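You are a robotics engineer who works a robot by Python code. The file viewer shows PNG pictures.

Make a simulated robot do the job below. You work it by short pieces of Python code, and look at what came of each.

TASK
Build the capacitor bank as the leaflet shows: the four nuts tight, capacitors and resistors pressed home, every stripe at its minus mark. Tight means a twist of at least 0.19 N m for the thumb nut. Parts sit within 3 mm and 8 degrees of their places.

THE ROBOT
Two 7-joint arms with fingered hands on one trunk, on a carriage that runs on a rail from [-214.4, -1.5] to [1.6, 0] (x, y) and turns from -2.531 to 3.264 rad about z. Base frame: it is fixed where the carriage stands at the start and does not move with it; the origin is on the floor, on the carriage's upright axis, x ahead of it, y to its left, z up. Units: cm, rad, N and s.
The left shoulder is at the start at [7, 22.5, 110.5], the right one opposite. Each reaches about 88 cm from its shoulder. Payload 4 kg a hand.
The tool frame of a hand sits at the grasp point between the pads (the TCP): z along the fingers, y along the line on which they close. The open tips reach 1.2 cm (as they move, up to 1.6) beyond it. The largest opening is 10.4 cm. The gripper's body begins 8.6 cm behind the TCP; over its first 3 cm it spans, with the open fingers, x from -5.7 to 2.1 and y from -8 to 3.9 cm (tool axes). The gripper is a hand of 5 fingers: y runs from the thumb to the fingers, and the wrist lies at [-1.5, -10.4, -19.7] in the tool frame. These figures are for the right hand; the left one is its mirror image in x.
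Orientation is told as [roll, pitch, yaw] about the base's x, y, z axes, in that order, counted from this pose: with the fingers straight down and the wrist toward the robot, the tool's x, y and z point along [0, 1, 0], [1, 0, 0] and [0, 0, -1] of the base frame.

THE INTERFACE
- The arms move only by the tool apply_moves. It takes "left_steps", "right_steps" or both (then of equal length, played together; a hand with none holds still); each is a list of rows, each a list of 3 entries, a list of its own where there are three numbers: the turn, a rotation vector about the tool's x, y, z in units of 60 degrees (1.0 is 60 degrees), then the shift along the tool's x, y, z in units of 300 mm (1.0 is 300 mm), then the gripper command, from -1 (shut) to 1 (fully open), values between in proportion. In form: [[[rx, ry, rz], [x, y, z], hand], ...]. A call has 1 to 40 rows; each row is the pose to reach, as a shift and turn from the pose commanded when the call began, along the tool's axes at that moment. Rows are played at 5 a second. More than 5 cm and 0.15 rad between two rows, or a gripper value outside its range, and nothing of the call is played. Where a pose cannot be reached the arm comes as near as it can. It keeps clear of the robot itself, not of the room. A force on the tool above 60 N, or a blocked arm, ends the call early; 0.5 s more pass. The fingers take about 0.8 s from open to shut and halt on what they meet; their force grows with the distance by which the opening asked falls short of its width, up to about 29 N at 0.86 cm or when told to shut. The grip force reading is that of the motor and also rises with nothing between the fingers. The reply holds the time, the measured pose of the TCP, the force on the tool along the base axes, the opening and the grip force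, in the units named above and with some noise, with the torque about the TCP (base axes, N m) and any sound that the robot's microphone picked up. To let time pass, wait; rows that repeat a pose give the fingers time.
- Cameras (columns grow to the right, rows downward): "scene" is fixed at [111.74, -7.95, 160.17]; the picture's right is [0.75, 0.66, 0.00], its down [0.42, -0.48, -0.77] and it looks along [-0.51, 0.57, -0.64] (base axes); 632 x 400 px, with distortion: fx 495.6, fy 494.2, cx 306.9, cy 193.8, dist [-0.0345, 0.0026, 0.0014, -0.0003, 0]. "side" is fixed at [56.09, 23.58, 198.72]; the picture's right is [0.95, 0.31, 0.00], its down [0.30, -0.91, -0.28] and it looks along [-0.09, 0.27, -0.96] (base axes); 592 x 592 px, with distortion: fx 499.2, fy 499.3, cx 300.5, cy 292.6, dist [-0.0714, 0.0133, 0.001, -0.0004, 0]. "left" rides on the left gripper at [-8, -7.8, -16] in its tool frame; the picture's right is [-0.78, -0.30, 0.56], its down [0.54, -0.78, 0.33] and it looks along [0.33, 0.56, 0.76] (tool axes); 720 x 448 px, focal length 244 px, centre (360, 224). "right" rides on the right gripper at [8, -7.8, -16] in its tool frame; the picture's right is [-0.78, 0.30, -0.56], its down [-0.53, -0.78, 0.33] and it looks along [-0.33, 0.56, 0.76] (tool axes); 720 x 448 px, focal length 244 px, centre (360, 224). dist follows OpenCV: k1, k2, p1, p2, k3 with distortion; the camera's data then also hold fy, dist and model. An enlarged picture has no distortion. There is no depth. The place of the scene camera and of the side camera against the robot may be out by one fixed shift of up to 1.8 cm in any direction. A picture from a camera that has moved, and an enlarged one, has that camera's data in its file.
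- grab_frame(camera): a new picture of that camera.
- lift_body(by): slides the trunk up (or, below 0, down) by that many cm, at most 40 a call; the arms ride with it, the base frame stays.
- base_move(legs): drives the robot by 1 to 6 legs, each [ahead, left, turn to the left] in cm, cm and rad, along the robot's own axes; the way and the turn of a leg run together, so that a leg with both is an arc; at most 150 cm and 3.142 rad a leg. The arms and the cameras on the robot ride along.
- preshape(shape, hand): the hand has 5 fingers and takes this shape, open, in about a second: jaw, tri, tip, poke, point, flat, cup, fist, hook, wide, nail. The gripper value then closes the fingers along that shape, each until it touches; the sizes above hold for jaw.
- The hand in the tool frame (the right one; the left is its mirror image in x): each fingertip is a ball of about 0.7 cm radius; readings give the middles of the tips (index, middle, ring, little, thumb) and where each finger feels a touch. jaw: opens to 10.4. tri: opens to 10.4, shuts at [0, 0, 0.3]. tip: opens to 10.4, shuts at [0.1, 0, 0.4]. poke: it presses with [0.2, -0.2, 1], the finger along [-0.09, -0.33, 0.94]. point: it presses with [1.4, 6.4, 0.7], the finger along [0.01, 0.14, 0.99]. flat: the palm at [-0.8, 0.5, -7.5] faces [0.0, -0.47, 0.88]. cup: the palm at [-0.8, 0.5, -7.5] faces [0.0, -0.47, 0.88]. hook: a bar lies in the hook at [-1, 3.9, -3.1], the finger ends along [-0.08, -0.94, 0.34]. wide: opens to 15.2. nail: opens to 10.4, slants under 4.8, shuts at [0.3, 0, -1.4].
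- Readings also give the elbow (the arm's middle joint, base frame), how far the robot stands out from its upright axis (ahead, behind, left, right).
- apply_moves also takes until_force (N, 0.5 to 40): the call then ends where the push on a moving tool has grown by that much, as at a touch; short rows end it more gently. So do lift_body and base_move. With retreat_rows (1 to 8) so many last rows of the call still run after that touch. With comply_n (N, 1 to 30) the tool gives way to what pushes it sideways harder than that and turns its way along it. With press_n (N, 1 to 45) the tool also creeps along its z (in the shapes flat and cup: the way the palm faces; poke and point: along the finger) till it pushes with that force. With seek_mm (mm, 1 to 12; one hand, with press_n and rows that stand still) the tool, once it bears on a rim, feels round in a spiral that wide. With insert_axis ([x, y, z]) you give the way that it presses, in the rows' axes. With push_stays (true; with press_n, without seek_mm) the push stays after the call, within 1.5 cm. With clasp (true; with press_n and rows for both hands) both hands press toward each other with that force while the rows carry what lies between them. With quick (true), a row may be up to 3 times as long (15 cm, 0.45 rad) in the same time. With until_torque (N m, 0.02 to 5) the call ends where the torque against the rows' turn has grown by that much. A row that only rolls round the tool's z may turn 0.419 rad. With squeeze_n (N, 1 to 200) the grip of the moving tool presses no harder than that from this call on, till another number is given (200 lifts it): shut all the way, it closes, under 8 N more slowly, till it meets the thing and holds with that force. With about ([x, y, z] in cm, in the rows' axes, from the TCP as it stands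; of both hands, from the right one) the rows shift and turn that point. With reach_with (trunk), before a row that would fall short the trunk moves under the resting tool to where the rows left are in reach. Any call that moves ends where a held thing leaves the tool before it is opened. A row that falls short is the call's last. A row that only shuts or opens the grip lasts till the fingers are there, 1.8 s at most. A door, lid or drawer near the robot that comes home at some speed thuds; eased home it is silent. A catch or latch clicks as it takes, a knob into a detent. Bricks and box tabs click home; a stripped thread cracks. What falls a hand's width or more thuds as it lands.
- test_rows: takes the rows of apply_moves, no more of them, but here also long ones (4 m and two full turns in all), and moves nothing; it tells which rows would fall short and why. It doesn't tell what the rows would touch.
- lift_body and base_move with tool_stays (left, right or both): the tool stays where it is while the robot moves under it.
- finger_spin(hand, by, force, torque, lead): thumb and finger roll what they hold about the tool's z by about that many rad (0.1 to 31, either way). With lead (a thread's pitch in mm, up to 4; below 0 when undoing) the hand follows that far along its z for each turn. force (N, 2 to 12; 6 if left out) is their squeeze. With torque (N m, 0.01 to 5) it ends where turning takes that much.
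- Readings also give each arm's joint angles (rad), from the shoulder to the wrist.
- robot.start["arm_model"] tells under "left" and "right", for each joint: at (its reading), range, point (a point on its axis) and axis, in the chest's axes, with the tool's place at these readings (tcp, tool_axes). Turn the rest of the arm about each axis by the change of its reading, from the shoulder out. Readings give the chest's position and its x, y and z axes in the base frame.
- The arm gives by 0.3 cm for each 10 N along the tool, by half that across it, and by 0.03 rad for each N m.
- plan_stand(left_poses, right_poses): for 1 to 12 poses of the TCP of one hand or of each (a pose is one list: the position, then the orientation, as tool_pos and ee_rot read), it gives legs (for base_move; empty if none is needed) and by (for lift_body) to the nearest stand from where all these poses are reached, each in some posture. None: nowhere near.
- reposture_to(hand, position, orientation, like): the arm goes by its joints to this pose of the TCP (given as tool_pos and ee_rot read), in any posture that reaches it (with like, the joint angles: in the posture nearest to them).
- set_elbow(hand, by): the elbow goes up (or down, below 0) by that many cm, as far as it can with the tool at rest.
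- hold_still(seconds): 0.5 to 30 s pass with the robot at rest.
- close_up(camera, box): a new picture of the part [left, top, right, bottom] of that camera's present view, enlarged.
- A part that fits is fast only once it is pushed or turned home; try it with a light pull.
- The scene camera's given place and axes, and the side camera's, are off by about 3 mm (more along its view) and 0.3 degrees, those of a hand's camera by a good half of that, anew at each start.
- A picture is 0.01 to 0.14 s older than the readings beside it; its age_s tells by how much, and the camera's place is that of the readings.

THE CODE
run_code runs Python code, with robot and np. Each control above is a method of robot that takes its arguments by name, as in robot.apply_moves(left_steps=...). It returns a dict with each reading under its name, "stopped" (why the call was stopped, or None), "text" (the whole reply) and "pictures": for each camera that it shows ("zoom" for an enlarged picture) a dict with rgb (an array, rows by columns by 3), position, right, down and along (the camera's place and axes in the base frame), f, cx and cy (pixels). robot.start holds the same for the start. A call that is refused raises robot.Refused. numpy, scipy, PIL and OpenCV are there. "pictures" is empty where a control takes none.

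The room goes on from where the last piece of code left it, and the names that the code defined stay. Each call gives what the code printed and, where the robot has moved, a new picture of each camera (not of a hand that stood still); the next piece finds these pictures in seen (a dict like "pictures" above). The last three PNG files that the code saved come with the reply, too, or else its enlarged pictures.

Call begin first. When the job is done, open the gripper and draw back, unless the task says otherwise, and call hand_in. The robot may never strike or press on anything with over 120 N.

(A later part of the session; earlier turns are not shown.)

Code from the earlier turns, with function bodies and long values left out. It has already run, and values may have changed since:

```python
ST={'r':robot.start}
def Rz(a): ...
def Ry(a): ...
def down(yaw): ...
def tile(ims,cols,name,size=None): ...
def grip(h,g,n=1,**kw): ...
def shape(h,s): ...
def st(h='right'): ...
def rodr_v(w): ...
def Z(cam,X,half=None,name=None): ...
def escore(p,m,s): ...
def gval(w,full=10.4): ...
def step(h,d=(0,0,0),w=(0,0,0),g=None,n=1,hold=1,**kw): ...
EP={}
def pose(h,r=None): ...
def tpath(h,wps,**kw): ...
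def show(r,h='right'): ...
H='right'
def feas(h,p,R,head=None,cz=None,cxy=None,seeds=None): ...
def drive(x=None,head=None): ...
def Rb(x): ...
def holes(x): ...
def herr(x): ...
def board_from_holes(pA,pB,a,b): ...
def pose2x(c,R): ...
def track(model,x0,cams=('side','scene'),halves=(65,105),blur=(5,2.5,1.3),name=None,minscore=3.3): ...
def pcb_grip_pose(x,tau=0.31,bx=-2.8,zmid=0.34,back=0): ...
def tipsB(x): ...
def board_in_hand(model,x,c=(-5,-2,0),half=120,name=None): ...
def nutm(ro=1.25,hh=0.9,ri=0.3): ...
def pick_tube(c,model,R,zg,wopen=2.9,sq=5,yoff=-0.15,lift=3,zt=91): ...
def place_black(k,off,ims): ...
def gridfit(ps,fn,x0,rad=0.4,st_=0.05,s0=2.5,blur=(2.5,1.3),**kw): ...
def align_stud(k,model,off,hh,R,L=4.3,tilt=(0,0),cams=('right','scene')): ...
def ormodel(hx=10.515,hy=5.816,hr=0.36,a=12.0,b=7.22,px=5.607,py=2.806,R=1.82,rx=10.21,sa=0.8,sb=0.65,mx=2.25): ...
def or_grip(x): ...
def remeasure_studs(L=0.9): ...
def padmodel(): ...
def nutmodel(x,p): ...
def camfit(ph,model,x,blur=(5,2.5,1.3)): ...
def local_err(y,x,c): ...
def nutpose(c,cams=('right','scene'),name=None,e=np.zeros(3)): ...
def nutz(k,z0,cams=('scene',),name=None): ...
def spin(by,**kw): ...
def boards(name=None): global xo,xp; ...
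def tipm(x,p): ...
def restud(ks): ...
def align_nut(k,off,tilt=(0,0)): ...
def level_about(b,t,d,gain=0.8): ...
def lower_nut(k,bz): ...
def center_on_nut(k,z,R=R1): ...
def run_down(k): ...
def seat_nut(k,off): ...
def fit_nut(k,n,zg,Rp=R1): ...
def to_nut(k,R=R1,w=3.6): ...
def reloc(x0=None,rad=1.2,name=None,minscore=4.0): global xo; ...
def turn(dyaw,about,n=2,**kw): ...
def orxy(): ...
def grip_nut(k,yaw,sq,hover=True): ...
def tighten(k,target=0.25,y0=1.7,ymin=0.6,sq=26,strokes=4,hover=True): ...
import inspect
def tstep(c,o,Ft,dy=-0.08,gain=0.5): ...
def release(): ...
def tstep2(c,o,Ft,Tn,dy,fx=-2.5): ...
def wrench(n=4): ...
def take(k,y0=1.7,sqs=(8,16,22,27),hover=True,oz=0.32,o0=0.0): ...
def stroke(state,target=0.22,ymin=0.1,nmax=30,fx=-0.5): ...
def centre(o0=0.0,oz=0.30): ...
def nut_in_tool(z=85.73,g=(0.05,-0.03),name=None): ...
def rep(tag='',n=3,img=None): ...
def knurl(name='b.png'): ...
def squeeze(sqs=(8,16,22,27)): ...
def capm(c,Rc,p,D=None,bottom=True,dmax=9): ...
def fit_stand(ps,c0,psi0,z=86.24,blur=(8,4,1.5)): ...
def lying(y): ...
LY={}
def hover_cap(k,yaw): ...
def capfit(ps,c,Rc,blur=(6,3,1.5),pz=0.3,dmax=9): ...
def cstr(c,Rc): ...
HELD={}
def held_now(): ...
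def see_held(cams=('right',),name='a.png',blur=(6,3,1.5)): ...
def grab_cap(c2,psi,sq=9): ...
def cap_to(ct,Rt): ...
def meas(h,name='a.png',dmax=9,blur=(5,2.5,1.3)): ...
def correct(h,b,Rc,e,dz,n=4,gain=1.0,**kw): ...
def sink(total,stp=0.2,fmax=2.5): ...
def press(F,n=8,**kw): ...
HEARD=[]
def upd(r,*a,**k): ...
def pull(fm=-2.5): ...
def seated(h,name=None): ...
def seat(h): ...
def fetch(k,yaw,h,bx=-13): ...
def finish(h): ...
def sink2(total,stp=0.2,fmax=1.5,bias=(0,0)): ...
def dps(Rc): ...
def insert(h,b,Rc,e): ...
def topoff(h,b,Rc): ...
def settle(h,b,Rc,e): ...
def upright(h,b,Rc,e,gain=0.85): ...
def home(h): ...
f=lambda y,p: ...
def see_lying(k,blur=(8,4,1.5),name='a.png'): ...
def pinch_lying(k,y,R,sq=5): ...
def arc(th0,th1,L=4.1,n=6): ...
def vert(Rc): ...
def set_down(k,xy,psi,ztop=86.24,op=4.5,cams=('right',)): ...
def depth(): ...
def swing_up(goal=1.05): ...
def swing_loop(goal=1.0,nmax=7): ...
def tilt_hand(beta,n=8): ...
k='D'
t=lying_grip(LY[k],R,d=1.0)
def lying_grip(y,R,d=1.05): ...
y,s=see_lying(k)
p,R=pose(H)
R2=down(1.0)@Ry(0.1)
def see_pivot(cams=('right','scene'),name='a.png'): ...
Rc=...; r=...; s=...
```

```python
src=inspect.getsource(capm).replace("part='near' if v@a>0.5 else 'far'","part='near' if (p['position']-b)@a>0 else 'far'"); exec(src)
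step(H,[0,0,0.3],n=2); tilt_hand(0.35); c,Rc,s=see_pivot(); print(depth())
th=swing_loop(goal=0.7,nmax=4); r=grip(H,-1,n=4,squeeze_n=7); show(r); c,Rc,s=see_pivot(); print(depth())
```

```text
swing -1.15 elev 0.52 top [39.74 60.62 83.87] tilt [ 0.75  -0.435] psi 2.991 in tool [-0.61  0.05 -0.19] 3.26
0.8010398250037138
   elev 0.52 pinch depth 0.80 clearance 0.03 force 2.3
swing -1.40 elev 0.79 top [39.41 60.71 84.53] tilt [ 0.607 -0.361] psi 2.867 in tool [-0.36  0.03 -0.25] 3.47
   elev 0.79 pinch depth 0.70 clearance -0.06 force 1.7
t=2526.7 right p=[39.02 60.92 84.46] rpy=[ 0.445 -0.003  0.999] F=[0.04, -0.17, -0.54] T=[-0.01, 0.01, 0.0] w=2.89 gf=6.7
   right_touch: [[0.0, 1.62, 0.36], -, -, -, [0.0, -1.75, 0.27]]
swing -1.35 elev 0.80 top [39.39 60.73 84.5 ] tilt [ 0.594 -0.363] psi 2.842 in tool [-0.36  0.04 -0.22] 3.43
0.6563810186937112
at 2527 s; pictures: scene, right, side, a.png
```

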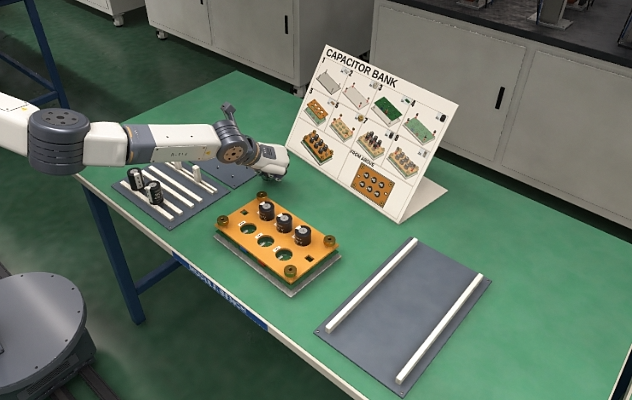

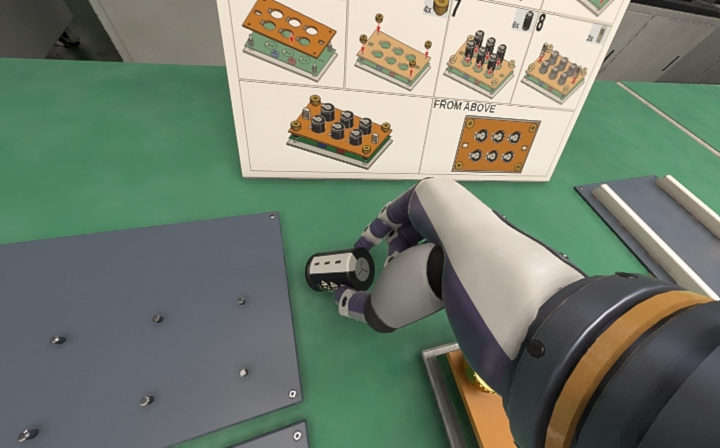

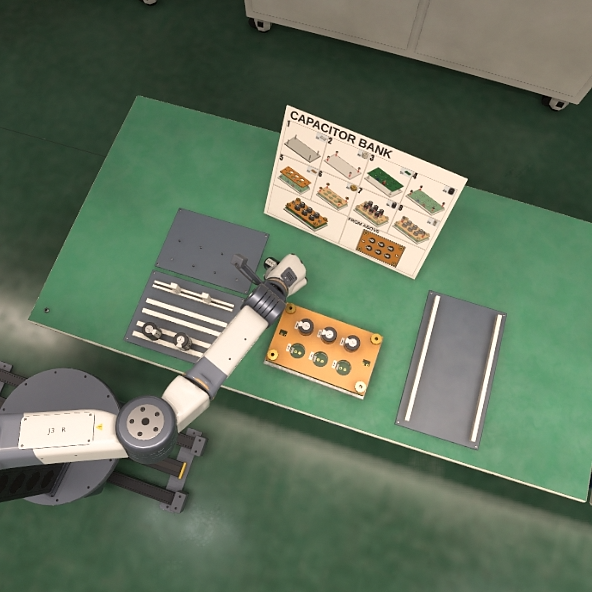

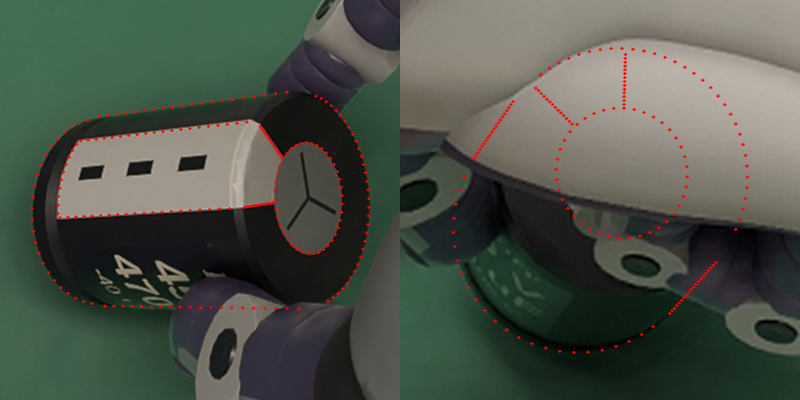

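```python
step(H,[0,0,1.6],n=5,hold=1); tilt_hand(-0.76,n=12); c,Rc,s=see_held(('right','scene'),name=None); print(depth()); st()
Rv=vert(Rc); psi0=np.arctan2(Rv[1,0],Rv[0,0]); print(psi0)
r=tpath(H,[cap_to(np.r_[c[:2],92.5],Rv),cap_to(np.array([29.3,42.95,92.5]),Rv),cap_to(np.array([29.3,42.95,89]),Rv)],quiet=True,step=1.5); st()
c,Rc,s=see_held(('right','scene'),name=None); print(depth()); assert s>3.3
im=set_down('D',[29.3,42.95],psi0,cams=('right','scene')); tile(im,1,'b.png')
```

```text
held top [39.01 60.93 86.5 ] tilt [0.045 0.008] psi 2.806 in tool [-0.34  0.03 -0.32] 4.27
0.7518651690166149
   q [1.491, 0.949, -1.871, 1.089, 0.962, -0.951, 0.88] elbow [28.76, 24.79, 115.96] chest [-21.98, -0.13, 118.3]
2.8068631535351507
   q [1.487, 1.398, -1.836, 2.051, 0.623, -1.368, 1.271] elbow [34.34, 10.57, 117.17] chest [-21.98, -0.14, 118.3]
held top [29.32 42.91 88.72] tilt [-0.     0.012] psi 2.782 in tool [-0.23  0.03 -0.06] 4.28
0.4674141713849839
held top [29.24 42.95 87.31] tilt [-0.007 -0.024] psi 2.785 in tool [-0.19 -0.01 -0.05] 4.61
   z 86.58 F [ 0.1 -0.6 -0.6] 
   z 86.32 F [ 0.1  0.4 -0.6] 
   z 86.31 F [-0.2  0.1  0.9] 
held top [29.37 42.93 86.31] tilt [ 0.004 -0.009] psi 2.806 in tool [-0.29  0.03  0.11] 5.1
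D stands at [29.34 42.78 86.24] 2.81 5.2
at 2545 s; pictures: scene, right, side, a.png, b.png
```

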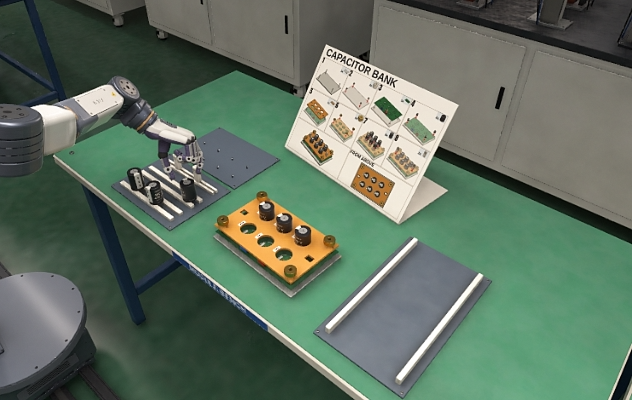

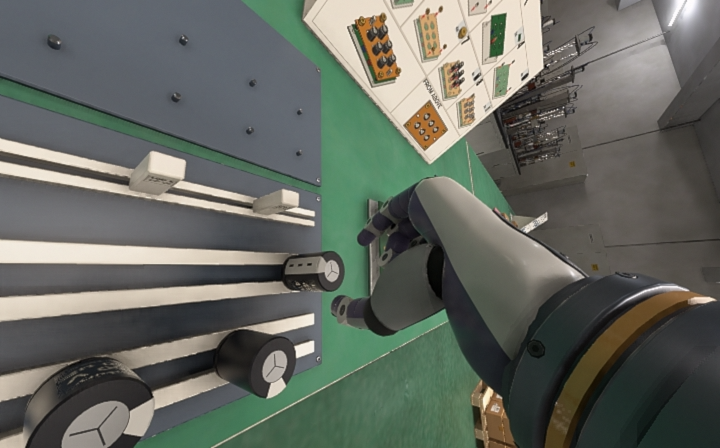

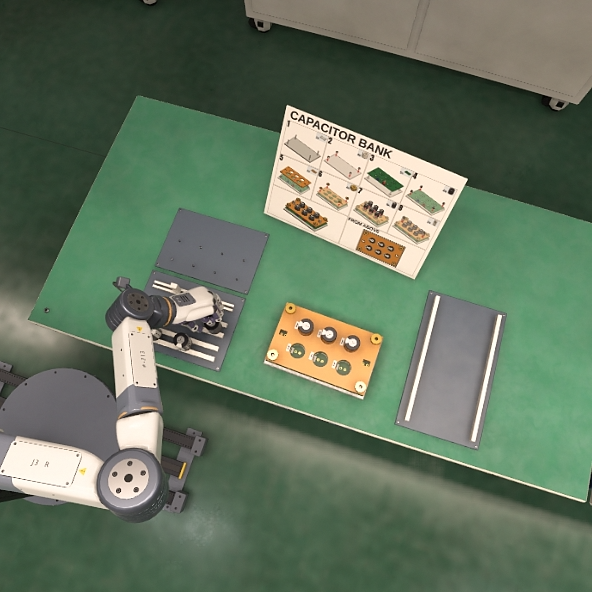

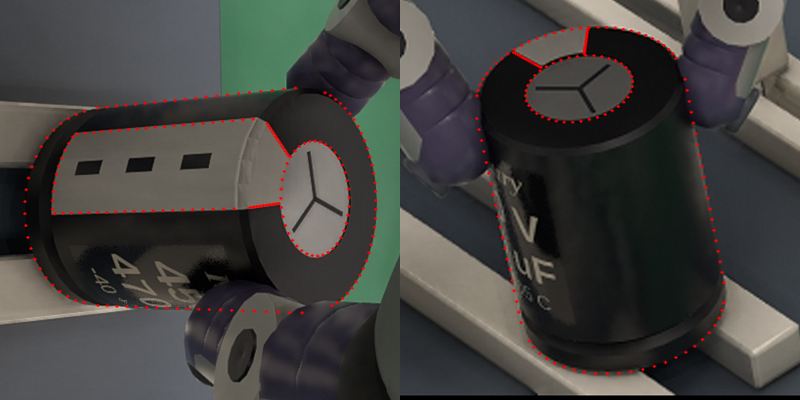

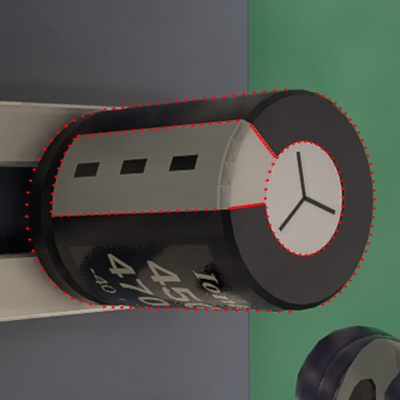

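```python
step(H,[0,0,5],n=5); tpath(H,[([29,43,95],down(0.5))],quiet=True); drive(-29,1.5)
shape(H,'tri'); grip(H,gval(4.5),n=5); st()
TB=np.array([0.022,0.0])
def insert(h,b,Rc,e):
    hc,Rt=seat(h); hole=hc[:2]+[-0.03,0.035]
    for i in range(3):
        if np.linalg.norm(b[:2]-hole)<0.06: break
        correct(h,b+np.r_[hc[:2]-hole,0],Rc,e,0.2,n=2,gain=0.7); b,Rc,e=meas(h,name=None)
    F=sink2(b[2]-84.1+0.95,stp=0.25); b,Rc,e=meas(h,dmax=3.4)
    if b[2]>83.55: raise RuntimeError('on the rim')
    for k in range(3):
        for i in range(4):
            d=-topoff(h,b,Rc); tl=Rc[:2,2]-TB; print('   top off',(-d).round(2),'tilt',tl.round(3),'w',ST['r']['right_gripper_width'])
            if np.linalg.norm(d)<0.08 and abs(dps(Rc))<0.025 and np.linalg.norm(tl)<0.022: break
            w=np.r_[tl[1],-tl[0],0]*(0.8 if np.linalg.norm(tl)>0.018 else 0)+[0,0,-0.7*dps(Rc)]; p,R=pose(H); top=b+Rc[:,2]*4.98
            step(H,np.r_[0.7*d,0]+(rodr_v(w)-np.eye(3))@(p+e-top),w=w,n=2,hold=2); b,Rc,e=meas(h,dmax=3.3,name=None)
        F=sink2(1.2,stp=0.17); b,Rc,e=meas(h,dmax=2.9); d=topoff(h,b,Rc); print('   top off',d.round(2))
        if b[2]<82.72 and np.linalg.norm(b[:2]-hc[:2]-[-0.1,0])<0.1 and np.linalg.norm(d)<0.15 and abs(dps(Rc))<0.04: return b,Rc,e
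        step(H,[0,0,0.5],n=3,hold=2); b,Rc,e=meas(h,dmax=3.3,name=None)
    raise RuntimeError('check')
h=(1,-1); b,Rc,e=fetch('D',0.46,h); b,Rc,e=insert(h,b,Rc,e)
```

```text
base [-28.69   -0.11    1.499] None
   q [1.55, 1.473, -1.665, 2.065, 0.873, -1.499, 1.644] elbow [27.95, 7.9, 118.06] chest [-28.96, -0.2, 118.35]
D seen [-0.05  0.16  0.  ] psi 2.805 5.29
  off [-0.08 -0.07 -0.  ] 4.8
t=2560.7 right p=[29.41 43.02 85.7 ] rpy=[ 0.    -0.007  0.46 ] F=[-0.11, 0.05, 0.22] T=[0.0, -0.01, -0.02] w=2.75 gf=6.3
   right_touch: [[0.57, 1.61, 0.41], [-0.82, 1.58, 0.44], -, -, [-0.02, -1.8, 0.32]]
load [ 0.08 -0.06 -0.6 ]
held top [29.58 42.85 94.54] tilt [0.022 0.008] psi 2.827 in tool [-0.18  0.13 -0.38] 4.85
holder [55.762 45.893 -0.038] 4.89
base [-12.97   -0.12    1.499] None
held top [61.17 42.82 93.39] tilt [-0.013 -0.008] psi 3.067 in tool [-0.14  0.06 -0.41] 5.1
hand err [0.01 0.05 0.05] 3.0 | bottom off [-0.     0.05   1.477] tilt [-0.011 -0.001] dpsi 0.025 in tool [-0.16  0.03 -0.48] 3.66
hand err [ 0.05  0.04 -0.02] 2.7 | bottom off [ 0.006 -0.006  0.309] tilt [ 0.    -0.001] dpsi 0.002 in tool [-0.17  0.04 -0.45] 3.54
   z 88.67 F [-0.2  0.4 -0.6]
   z 88.37 F [ 0.3 -0.1 -0.6]
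   z 88.35 F [-0.3 -0.1 -0.9]
   z 87.90 F [-0.2 -0.  -0.8]
   z 87.61 F [-0.2  0.2 -0.7]
hand err [-0.01  0.02  0.05] 2.3 | bottom off [-0.073  0.025 -0.954] tilt [ 0.028 -0.005] dpsi 0.017 in tool [-0.2   0.04 -0.47] 3.39
   top off [0.07 0.  ] tilt [ 0.006 -0.005] w 2.81
   z 87.32 F [-0.3 -0.1 -0.5]
   z 87.32 F [-0.3  0.4 -0.5]
   z 87.31 F [ 0.3 -0.   0.7]
   z 87.04 F [0.5 0.3 2.3]
hand err [0.01 0.1  0.06] 2.3 | bottom off [-0.033  0.04  -1.497] tilt [ 0.012 -0.007] dpsi 0.011 in tool [-0.19  0.05 -0.49] 3.31
   top off [0.02 0.01]
at 2588 s; pictures: scene, right, left, side, a.png
```

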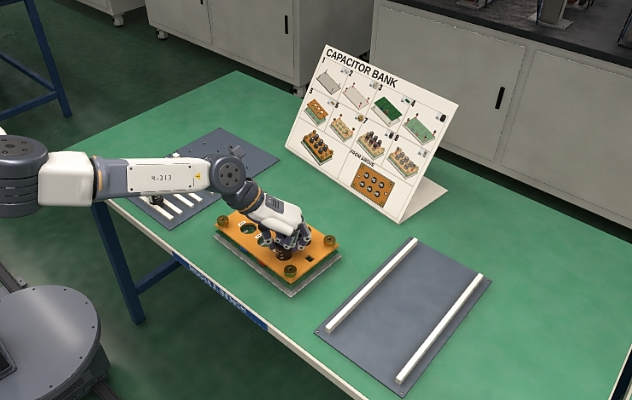

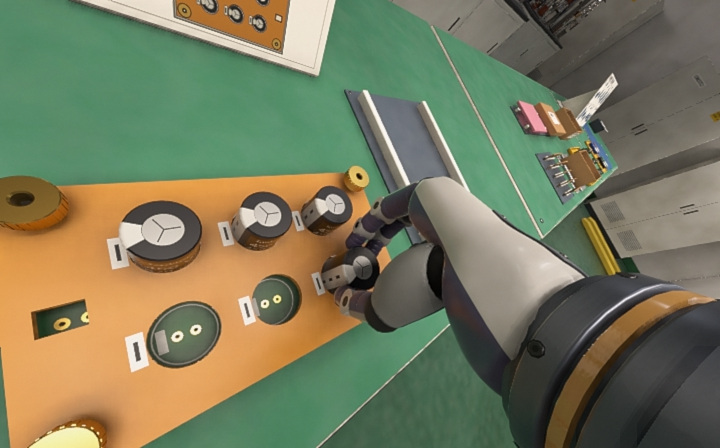

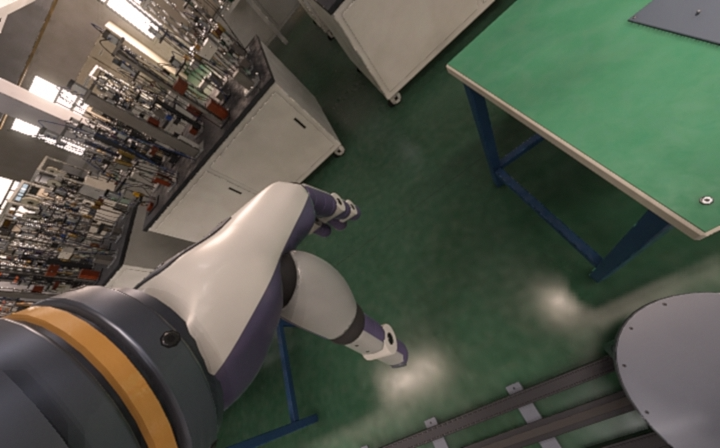

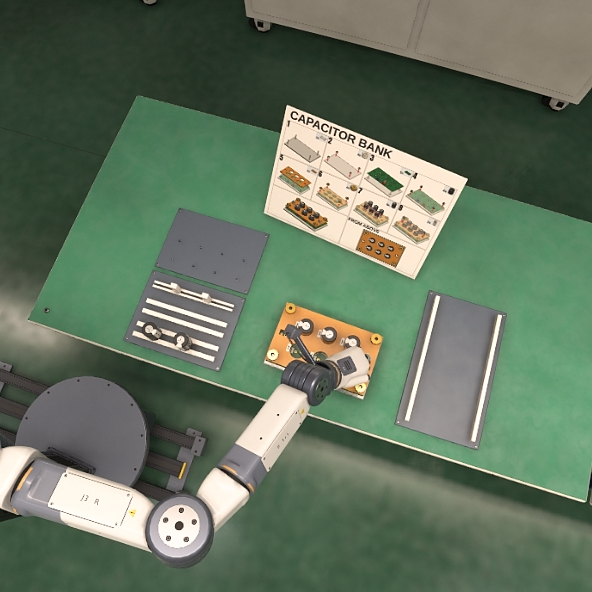

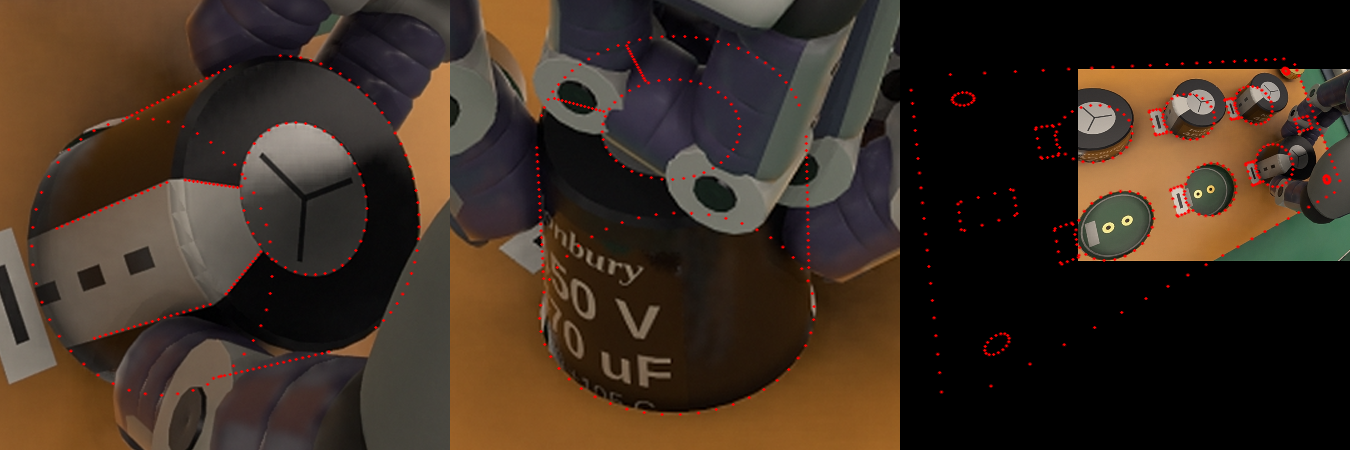

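```python
home(h); finish(h)
tpath(H,[([26,42,95],down(1.6))],quiet=True); st()
h=(0,-1); b,Rc,e=fetch('E',2.45,h); st()
```

```text
>> 2593.2 heard: snap
t=2593.2 right p=[61.03 42.96 86.39] rpy=[ 0.011 -0.014  0.747] F=[-0.11, -0.15, 11.83] T=[-0.06, 0.05, -0.01] w=2.55 gf=21.9
   heard: snap | right_touch: [[0.52, 1.45, 0.45], [-0.87, 1.66, 0.4], -, -, [-0.07, -1.81, 0.32]]
hand err [0.06 0.04 0.01] 2.1 | bottom off [-0.332  0.008 -1.867] tilt [0.04  0.003] dpsi -0.007 in tool [-0.14 -0.03 -0.81] 3.26
Traceback (most recent call last):
  File "code181", line 1, in <module>
    home(h); finish(h)
    ~~~~^^^
  File "code161", line 3, in home
    if len(HEARD)==n0 or b[2]>82.17: raise RuntimeError('no snap')
                                     ^^^^^^^^^^^^^^^^^^^^^^^^^^^^^
RuntimeError: no snap
at 2594 s; pictures: scene, right, side, a.png
```

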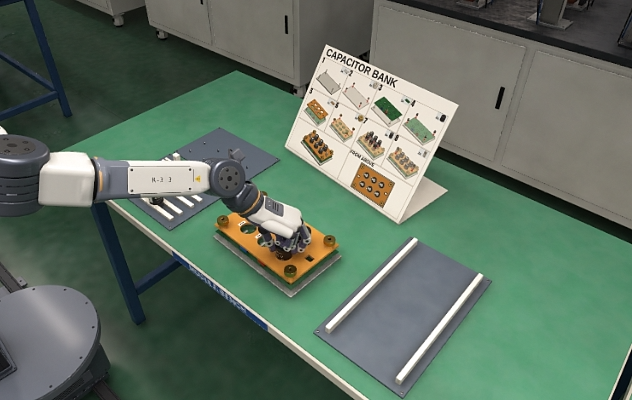

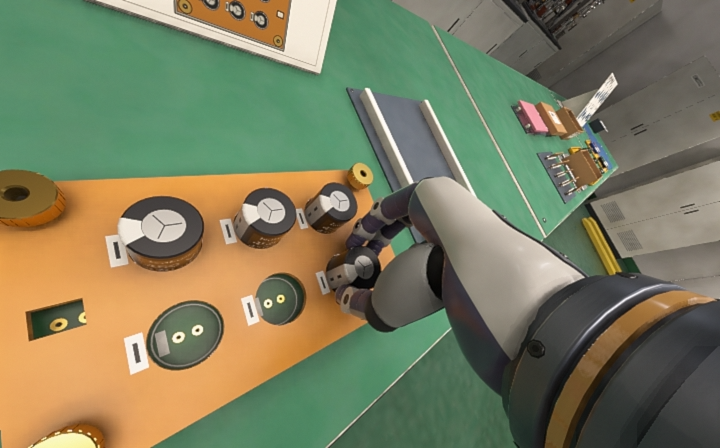

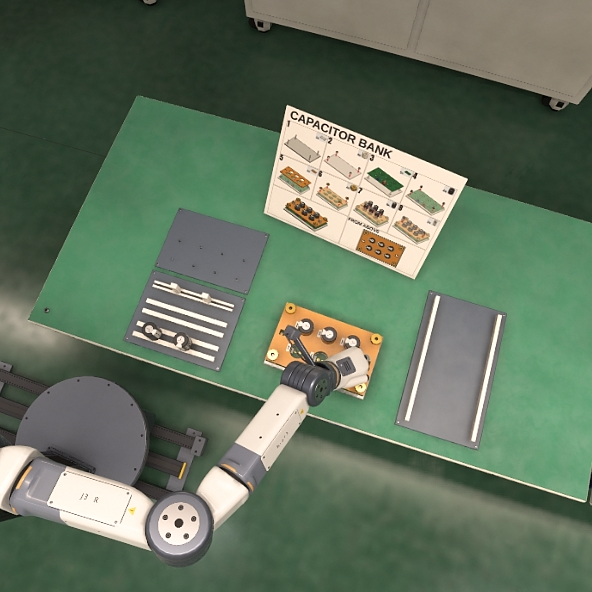

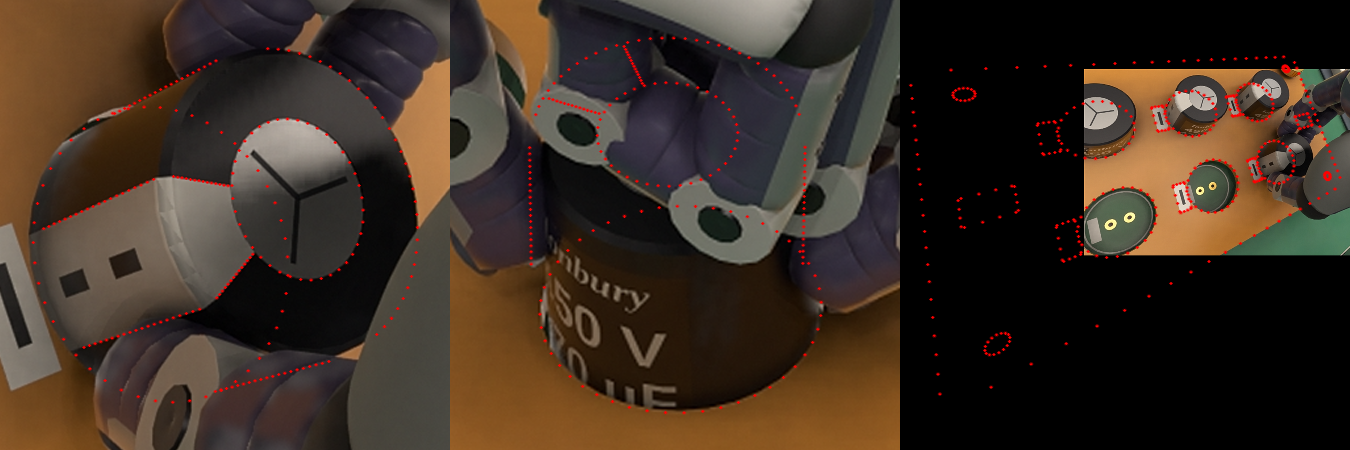

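```python
finish(h)
def home(h):
    grip(H,-1,n=3,squeeze_n=22); n0=len(HEARD); ax=(pose(H)[1].T@[0,0,-1.]).tolist(); press(15,n=20,insert_axis=ax); b,Rc,e=meas(h,dmax=2.6)
    if len(HEARD)==n0 or b[2]>82.3: raise RuntimeError('no snap')
```

```text
pull 11 [-1.6  1.  -3.5]
hand err [0.05 0.04 0.03] 2.2 | bottom off [-0.376  0.009 -1.833] tilt [0.05 0.  ] dpsi -0.005 in tool [-0.1  -0.06 -0.73] 3.29
base [-28.92   -0.13    1.501] None
holder [55.766 45.893 -0.038] 4.58
(1, -1) top off [0.06 0.02 2.91] z 87.01 tilt [0.008 0.01 ] dpsi -0.002 6.1
at 2611 s; pictures: scene, right, left, side, b.png
```

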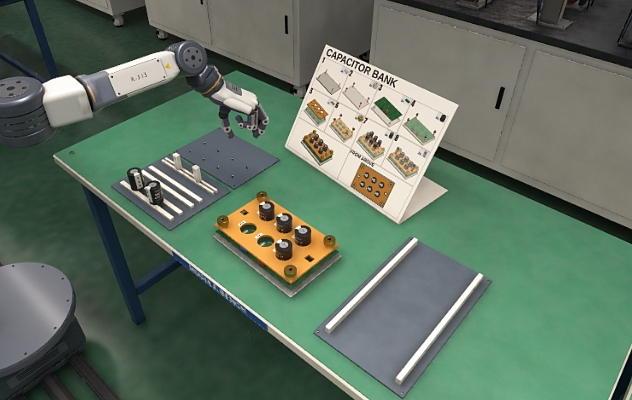

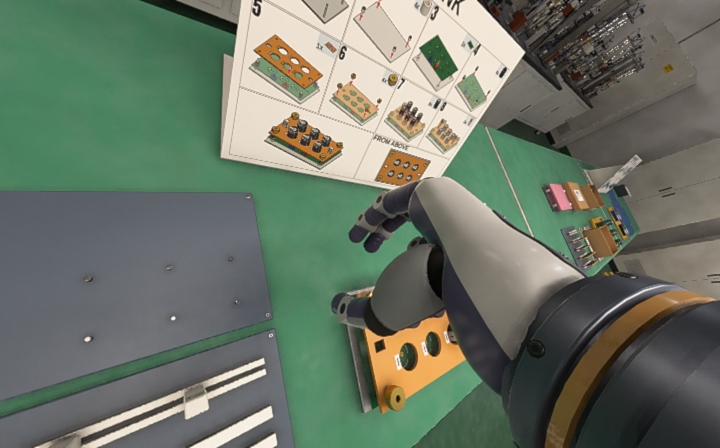

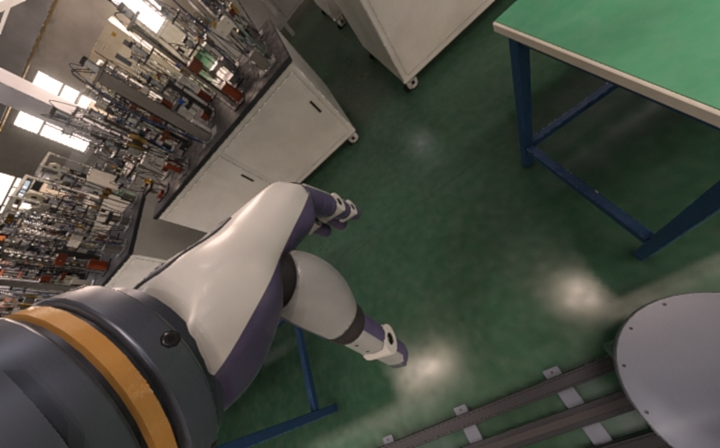

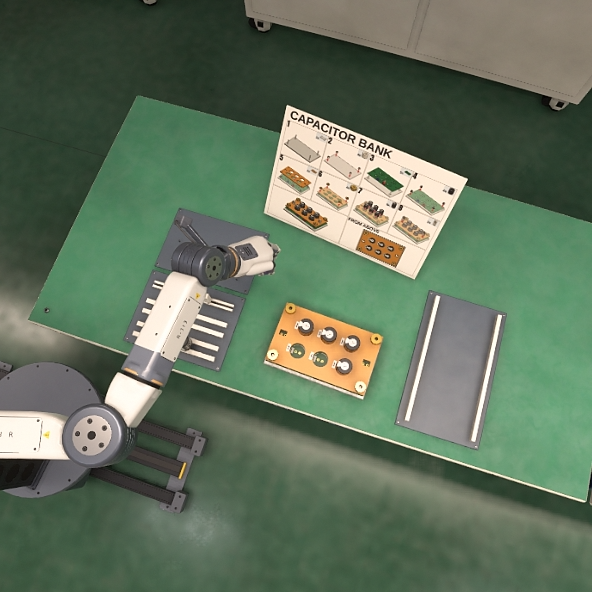

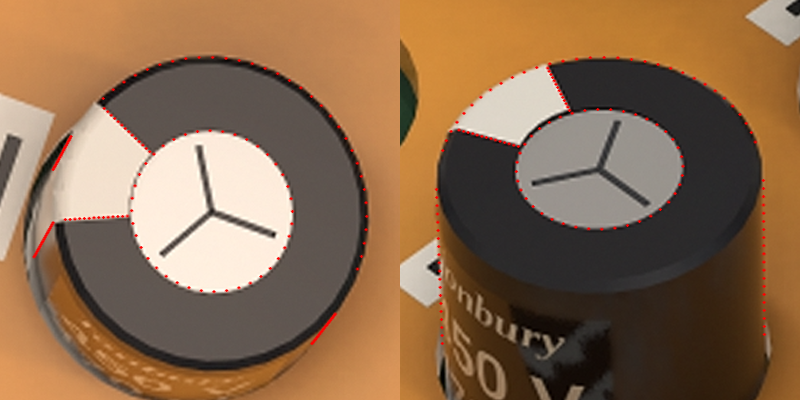

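```python
src=inspect.getsource(meas).replace("blur=blur,dmax=dmax)","blur=blur,dmax=dmax,pz=0.3 if dmax>4 else 0.05)"); exec(src)
tpath(H,[([26,42,95],down(1.6))],quiet=True); st()
h=(0,-1); b,Rc,e=fetch('E',2.52,h); st(); b,Rc,e=insert(h,b,Rc,e)
```

```text
q [1.279, 1.721, -1.431, 1.852, 1.532, -0.771, 0.056] elbow [27.53, 0.03, 119.32] chest [-29.06, -0.28, 118.47]
E seen [ 0.07 -0.09  0.  ] psi -1.461 5.4
  off [ 0.02 -0.08  0.01] 5.3
t=2622.0 right p=[23.79 37.08 85.74] rpy=[-0.003  0.005  2.518] F=[0.07, -0.02, -0.05] T=[0.01, -0.01, 0.02] w=2.81 gf=8.0
   right_touch: [[0.62, 1.84, 0.41], [-0.69, 1.7, 0.38], -, -, [0.11, -1.55, 0.31]]
load [ 0.13  0.02 -0.4 ]
held top [23.66 37.   94.28] tilt [-0.048  0.033] psi -1.162 in tool [ 0.16  0.15 -0.07] 3.56
holder [55.768 45.894 -0.038] 4.72
base [-12.82   -0.11    1.501] None
held top [55.85 43.01 93.18] tilt [-0.028 -0.036] psi 3.124 in tool [0.05 0.2  0.09] 3.91
hand err [-0.16  0.11  0.05] 3.0 | bottom off [-0.156  0.178  1.289] tilt [ 0.005 -0.002] dpsi -0.004 in tool [0.01 0.23 0.15] 2.95
hand err [-0.09  0.02  0.01] 2.7 | bottom off [ 0.024 -0.092  0.339] tilt [0.013 0.011] dpsi 0.038 in tool [-0.02  0.26  0.2 ] 2.77
   q [1.117, 1.531, -1.386, 1.58, 0.883, -1.07, 1.318] elbow [44.09, 6.05, 117.87] chest [-12.94, -0.01, 118.82]
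hand err [ 0.02  0.06 -0.02] 2.8 | bottom off [-0.099 -0.005  0.274] tilt [-0.015  0.012] dpsi -0.012 in tool [0.09 0.19 0.07] 2.91
hand err [ 0.02  0.14 -0.02] 2.7 | bottom off [-0.012  0.106  0.191] tilt [ 0.    -0.007] dpsi -0.002 in tool [0.07 0.2  0.09] 2.78
hand err [0.02 0.14 0.03] 2.7 | bottom off [-0.038  0.143  0.272] tilt [-0.01  -0.006] dpsi -0.042 in tool [0.14 0.16 0.05] 2.77
   z 89.03 F [ 0.1 -0.1 -0.8]
   z 89.02 F [ 0.2  0.1 -0.9]
   z 88.51 F [ 0.4 -0.2 -0.7]
   z 88.50 F [ 0.2  0.1 -0.6]
   z 88.08 F [ 0.2  0.1 -1. ]
hand err [-0.02  0.01  0.01] 2.6 | bottom off [ 0.123  0.02  -1.103] tilt [-0.012  0.004] dpsi -0.009 in tool [0.03 0.27 0.12] 2.57
   top off [0.06 0.04] tilt [-0.034  0.004] w 2.75
hand err [-0.03  0.13 -0.03] 2.6 | bottom off [-0.009 -0.068 -1.172] tilt [ 0.034 -0.015] dpsi 0.024 in tool [-0.09  0.32  0.22] 2.47
   top off [ 0.16 -0.14] tilt [ 0.012 -0.015] w 2.7
hand err [-0.12  0.14 -0.11] 2.6 | bottom off [-0.014 -0.101 -1.195] tilt [0.01  0.027] dpsi -0.010 in tool [-0.03  0.31  0.2 ] 2.5
   top off [0.03 0.03] tilt [-0.012  0.027] w 2.71
hand err [-0.03  0.23 -0.  ] 2.6 | bottom off [-0.026 -0.027 -1.169] tilt [0.002 0.008] dpsi -0.015 in tool [-0.02  0.32  0.21] 2.5
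   top off [-0.02  0.01] tilt [-0.02   0.008] w 2.71
   z 88.11 F [ 1.7  0.4 -0. ]
   z 87.74 F [ 0.8  0.3 -0.3]
   z 87.63 F [-0.   0.3  0.8]
   z 87.63 F [0.2 0.2 3.1]
hand err [ 0.03  0.14 -0.01] 2.5 | bottom off [ 0.129 -0.049 -1.698] tilt [-0.015  0.007] dpsi 0.002 in tool [-0.06  0.31  0.23] 2.5
   top off [ 0.05 -0.01]
hand err [-0.08 -0.02 -0.07] 2.6 | bottom off [ 0.004 -0.053 -1.364] tilt [0.008 0.006] dpsi -0.017 in tool [-0.05  0.3   0.25] 2.45
   top off [ 0.05 -0.02] tilt [-0.014  0.006] w 2.72
   z 87.76 F [ 0.1  0.2 -0.7]
   z 87.76 F [0.5 0.1 1. ]
   z 87.74 F [0.3 0.1 3. ]
hand err [-0.01  0.09 -0.08] 2.6 | bottom off [ 0.094  0.033 -1.676] tilt [0.013 0.003] dpsi 0.005 in tool [-0.04  0.39  0.24] 2.41
   top off [0.16 0.05]
hand err [-0.05  0.1  -0.03] 2.6 | bottom off [-0.035  0.009 -1.323] tilt [0.011 0.022] dpsi 0.001 in tool [0.01 0.35 0.2 ] 2.44
   top off [0.02 0.12] tilt [-0.011  0.022] w 2.71
hand err [-0.09  0.11  0.03] 2.6 | bottom off [-0.075 -0.056 -1.374] tilt [0.016 0.014] dpsi -0.023 in tool [0.06 0.31 0.21] 2.41
   top off [0.01 0.01] tilt [-0.006  0.014] w 2.43
   z 87.86 F [2.6 0.2 0.2]
   z 87.59 F [1.4 0.2 1.2]
   z 87.59 F [1.1 0.2 3.4]
hand err [-0.02  0.05  0.04] 2.6 | bottom off [ 0.103  0.021 -1.642] tilt [-0.009  0.003] dpsi 0.012 in tool [-0.    0.36  0.19] 2.34
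   top off [0.06 0.04]
hand err [0.07 0.07 0.04] 2.6 | bottom off [ 0.145 -0.025 -1.423] tilt [-0.019 -0.002] dpsi -0.026 in tool [-0.01  0.3   0.29] 2.41
Traceback (most recent call last):
  File "code183", line 3, in <module>
    h=(0,-1); b,Rc,e=fetch('E',2.52,h); st(); b,Rc,e=insert(h,b,Rc,e)
                                                     ~~~~~~^^^^^^^^^^
  File "code180", line 20, in insert
    raise RuntimeError('check')
RuntimeError: check
at 2675 s; pictures: scene, right, left, side, a.png
```

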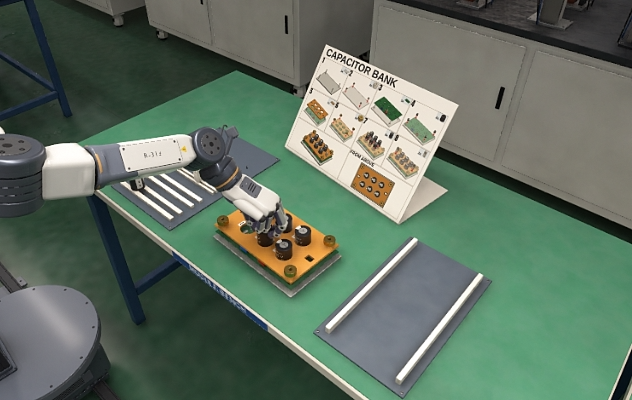

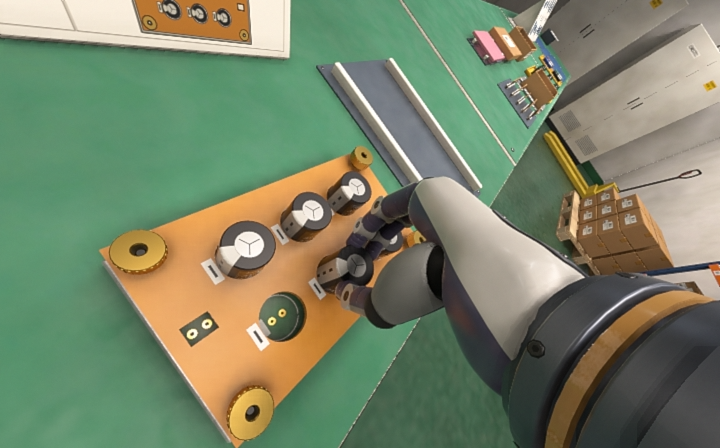

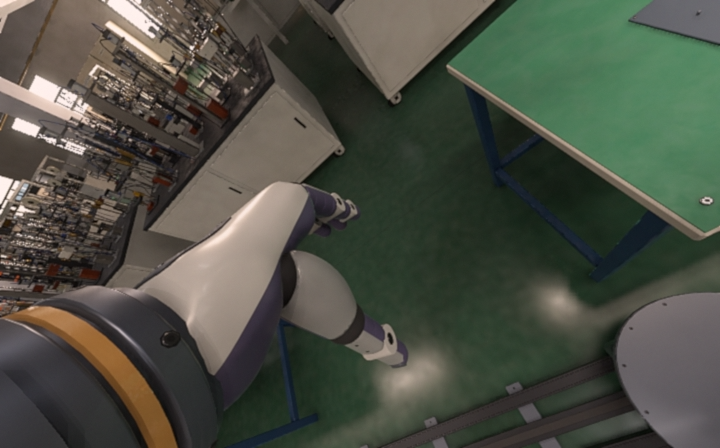

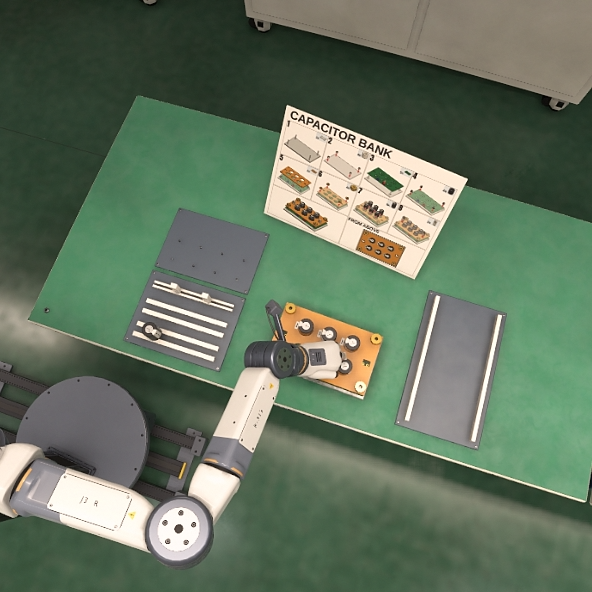

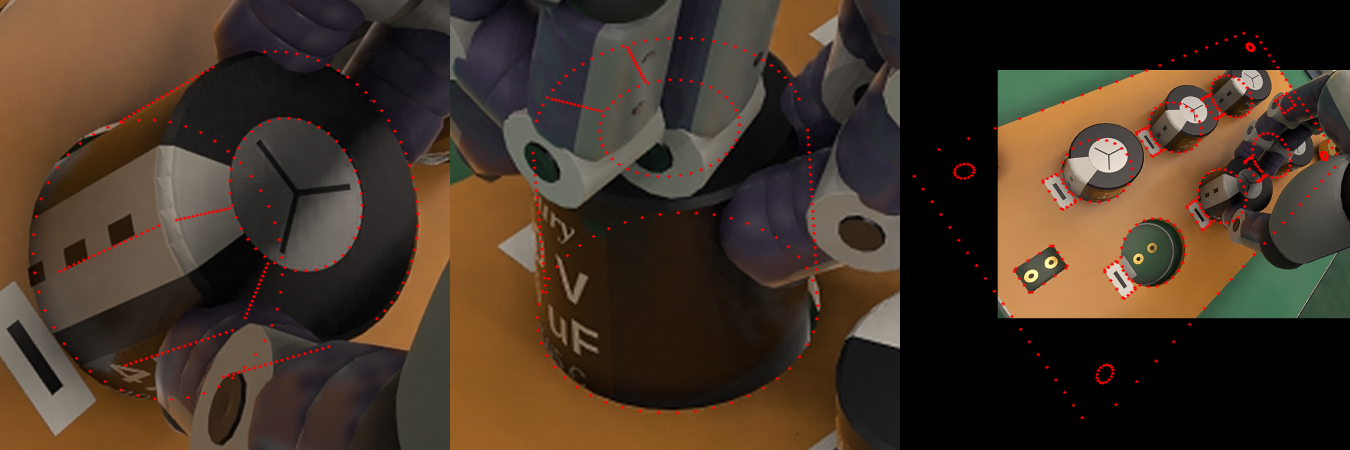

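```python
_capfit=capfit
def capfit(ps,c,Rc,blur=(6,3,1.5),pz=0.3,dmax=9):
    c1,R1_,s1,ims=_capfit(ps,c,Rc,blur,pz,dmax)
    sc=[(sum(escore(q,capm(c1,R1_@Rz(a),q,dmax=dmax),2.0) for q in ps),a) for a in np.arange(-1.0,1.001,0.025)]; a=max(sc)[1]
    if abs(a)>0.06:
        c2,R2_,s2,ims2=_capfit(ps,c1,R1_@Rz(a),blur[1:],pz,dmax)
        if s2>s1: print('   (stripe re-found %.2f)'%a); return c2,R2_,s2,ims2
    return c1,R1_,s1,ims
step(H,[0,0,0.2],n=2,hold=2); b,Rc,e=meas(h,dmax=3.3); print(dps(Rc)); st()
p,R=pose(H); top=b+Rc[:,2]*4.98; w=np.array([0,0,-dps(Rc)]); assert 0.25<w[2]<0.6
for i in range(3):
    p,R=pose(H); c,_=held_now(); turn(w[2]/3,c,n=3); print(wrench(2)[0].round(1)); b,Rc,e=meas(h,dmax=3.3); print(topoff(h,b,Rc))
```

```text
(stripe re-found -0.47)
hand err [0.08 0.07 0.17] 2.6 | bottom off [-0.045  0.015 -1.196] tilt [ 0.028 -0.012] dpsi -0.493 in tool [-0.03  0.32  0.23] 3.05
-0.4927102327244417
   q [1.073, 1.536, -1.386, 1.571, 0.887, -1.005, 1.391] elbow [44.14, 5.95, 117.42] chest [-12.87, -0.15, 118.68]
[ 0.2 -0.1 -0.6]
hand err [0.03 0.09 0.08] 2.7 | bottom off [-0.04   0.036 -1.213] tilt [ 0.029 -0.005] dpsi -0.326 in tool [-0.04  0.32  0.25] 2.95
[0.104 0.013]
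[ 0.6 -0.1 -0.5]
hand err [-0.03  0.06  0.07] 2.9 | bottom off [-0.2   -0.013 -1.078] tilt [ 0.039 -0.008] dpsi -0.142 in tool [-0.    0.24  0.16] 3.04
[-0.008 -0.051]
[ 0.1  0.2 -0.6]
hand err [0.03 0.05 0.06] 3.2 | bottom off [-0.153 -0.073 -0.961] tilt [0.023 0.004] dpsi 0.003 in tool [0.09 0.19 0.04] 3.49
[-0.037 -0.053]
at 2684 s; pictures: scene, right, side, a.png
```

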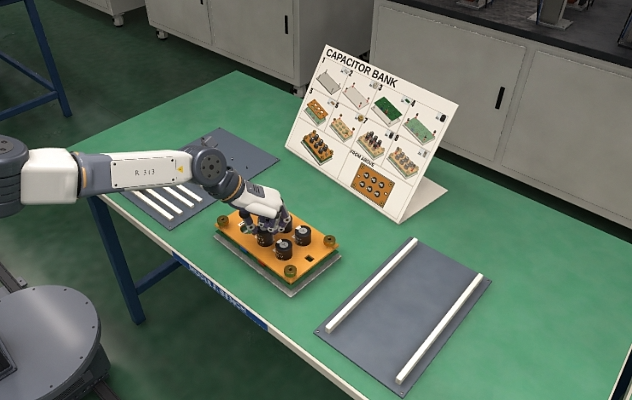

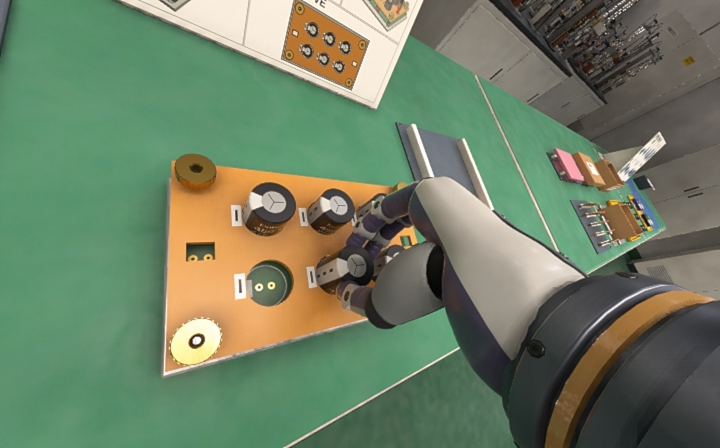

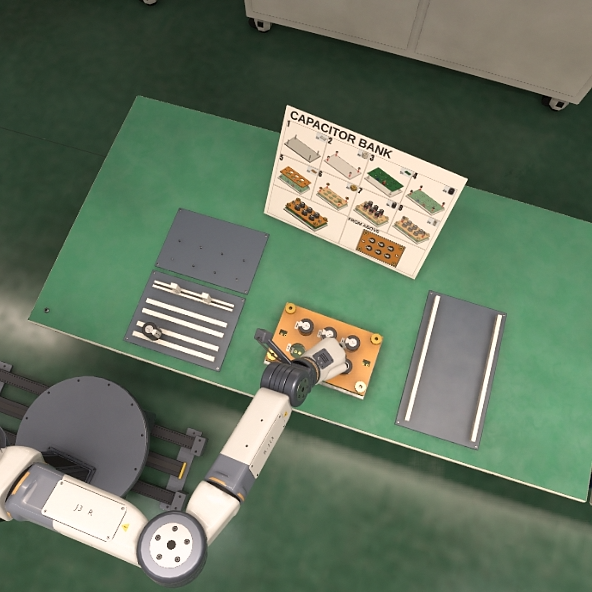

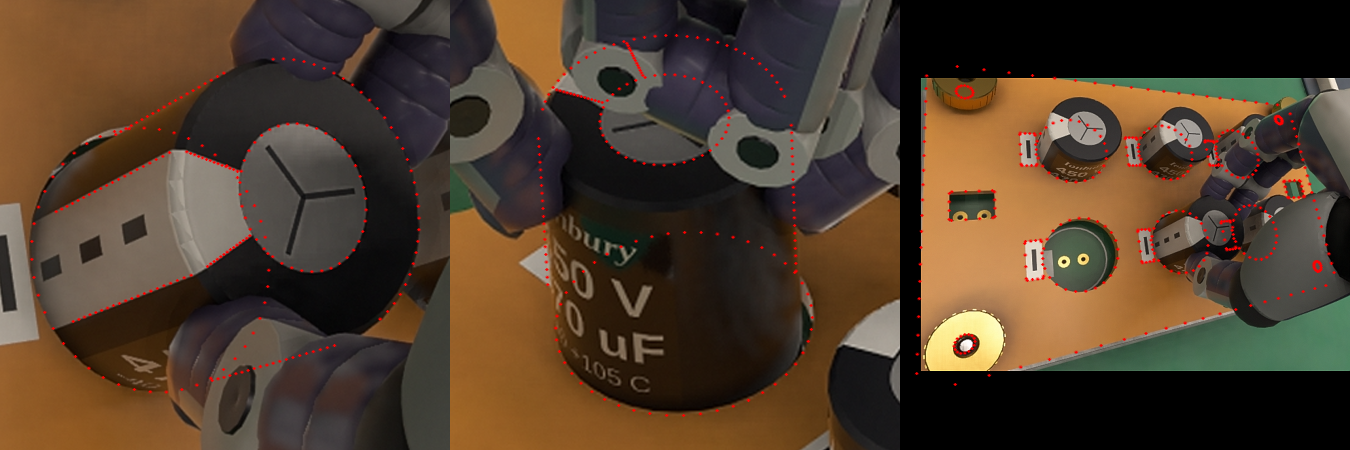

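```python
step(H,[0.05,0.05,0],n=2,hold=2); F=sink2(1.2,stp=0.17); b,Rc,e=meas(h,dmax=2.9); print(topoff(h,b,Rc)); show(ST['r'])
```

```text
z 88.07 F [ 0.4  0.6 -0.5]
   z 87.82 F [-0.   0.  -0.6]
   z 87.80 F [0.3 0.8 1.1]
   z 87.78 F [0.5 0.6 2.9]
hand err [-0.07  0.03 -0.11] 3.0 | bottom off [-0.217  0.011 -1.439] tilt [ 0.034 -0.002] dpsi 0.002 in tool [0.11 0.19 0.02] 3.45
[-0.048 -0.001]
t=2690.1 right p=[55.68 42.79 87.62] rpy=[ 0.034 -0.007  0.943] F=[0.47, 0.32, 3.19] T=[0.05, 0.0, 0.01] w=2.48 gf=8.9
   right_touch: [[0.8, 1.73, 0.33], [-0.53, 1.75, 0.78], -, -, [-0.05, -1.58, 0.29]]
at 2690 s; pictures: scene, right, side, a.png
```

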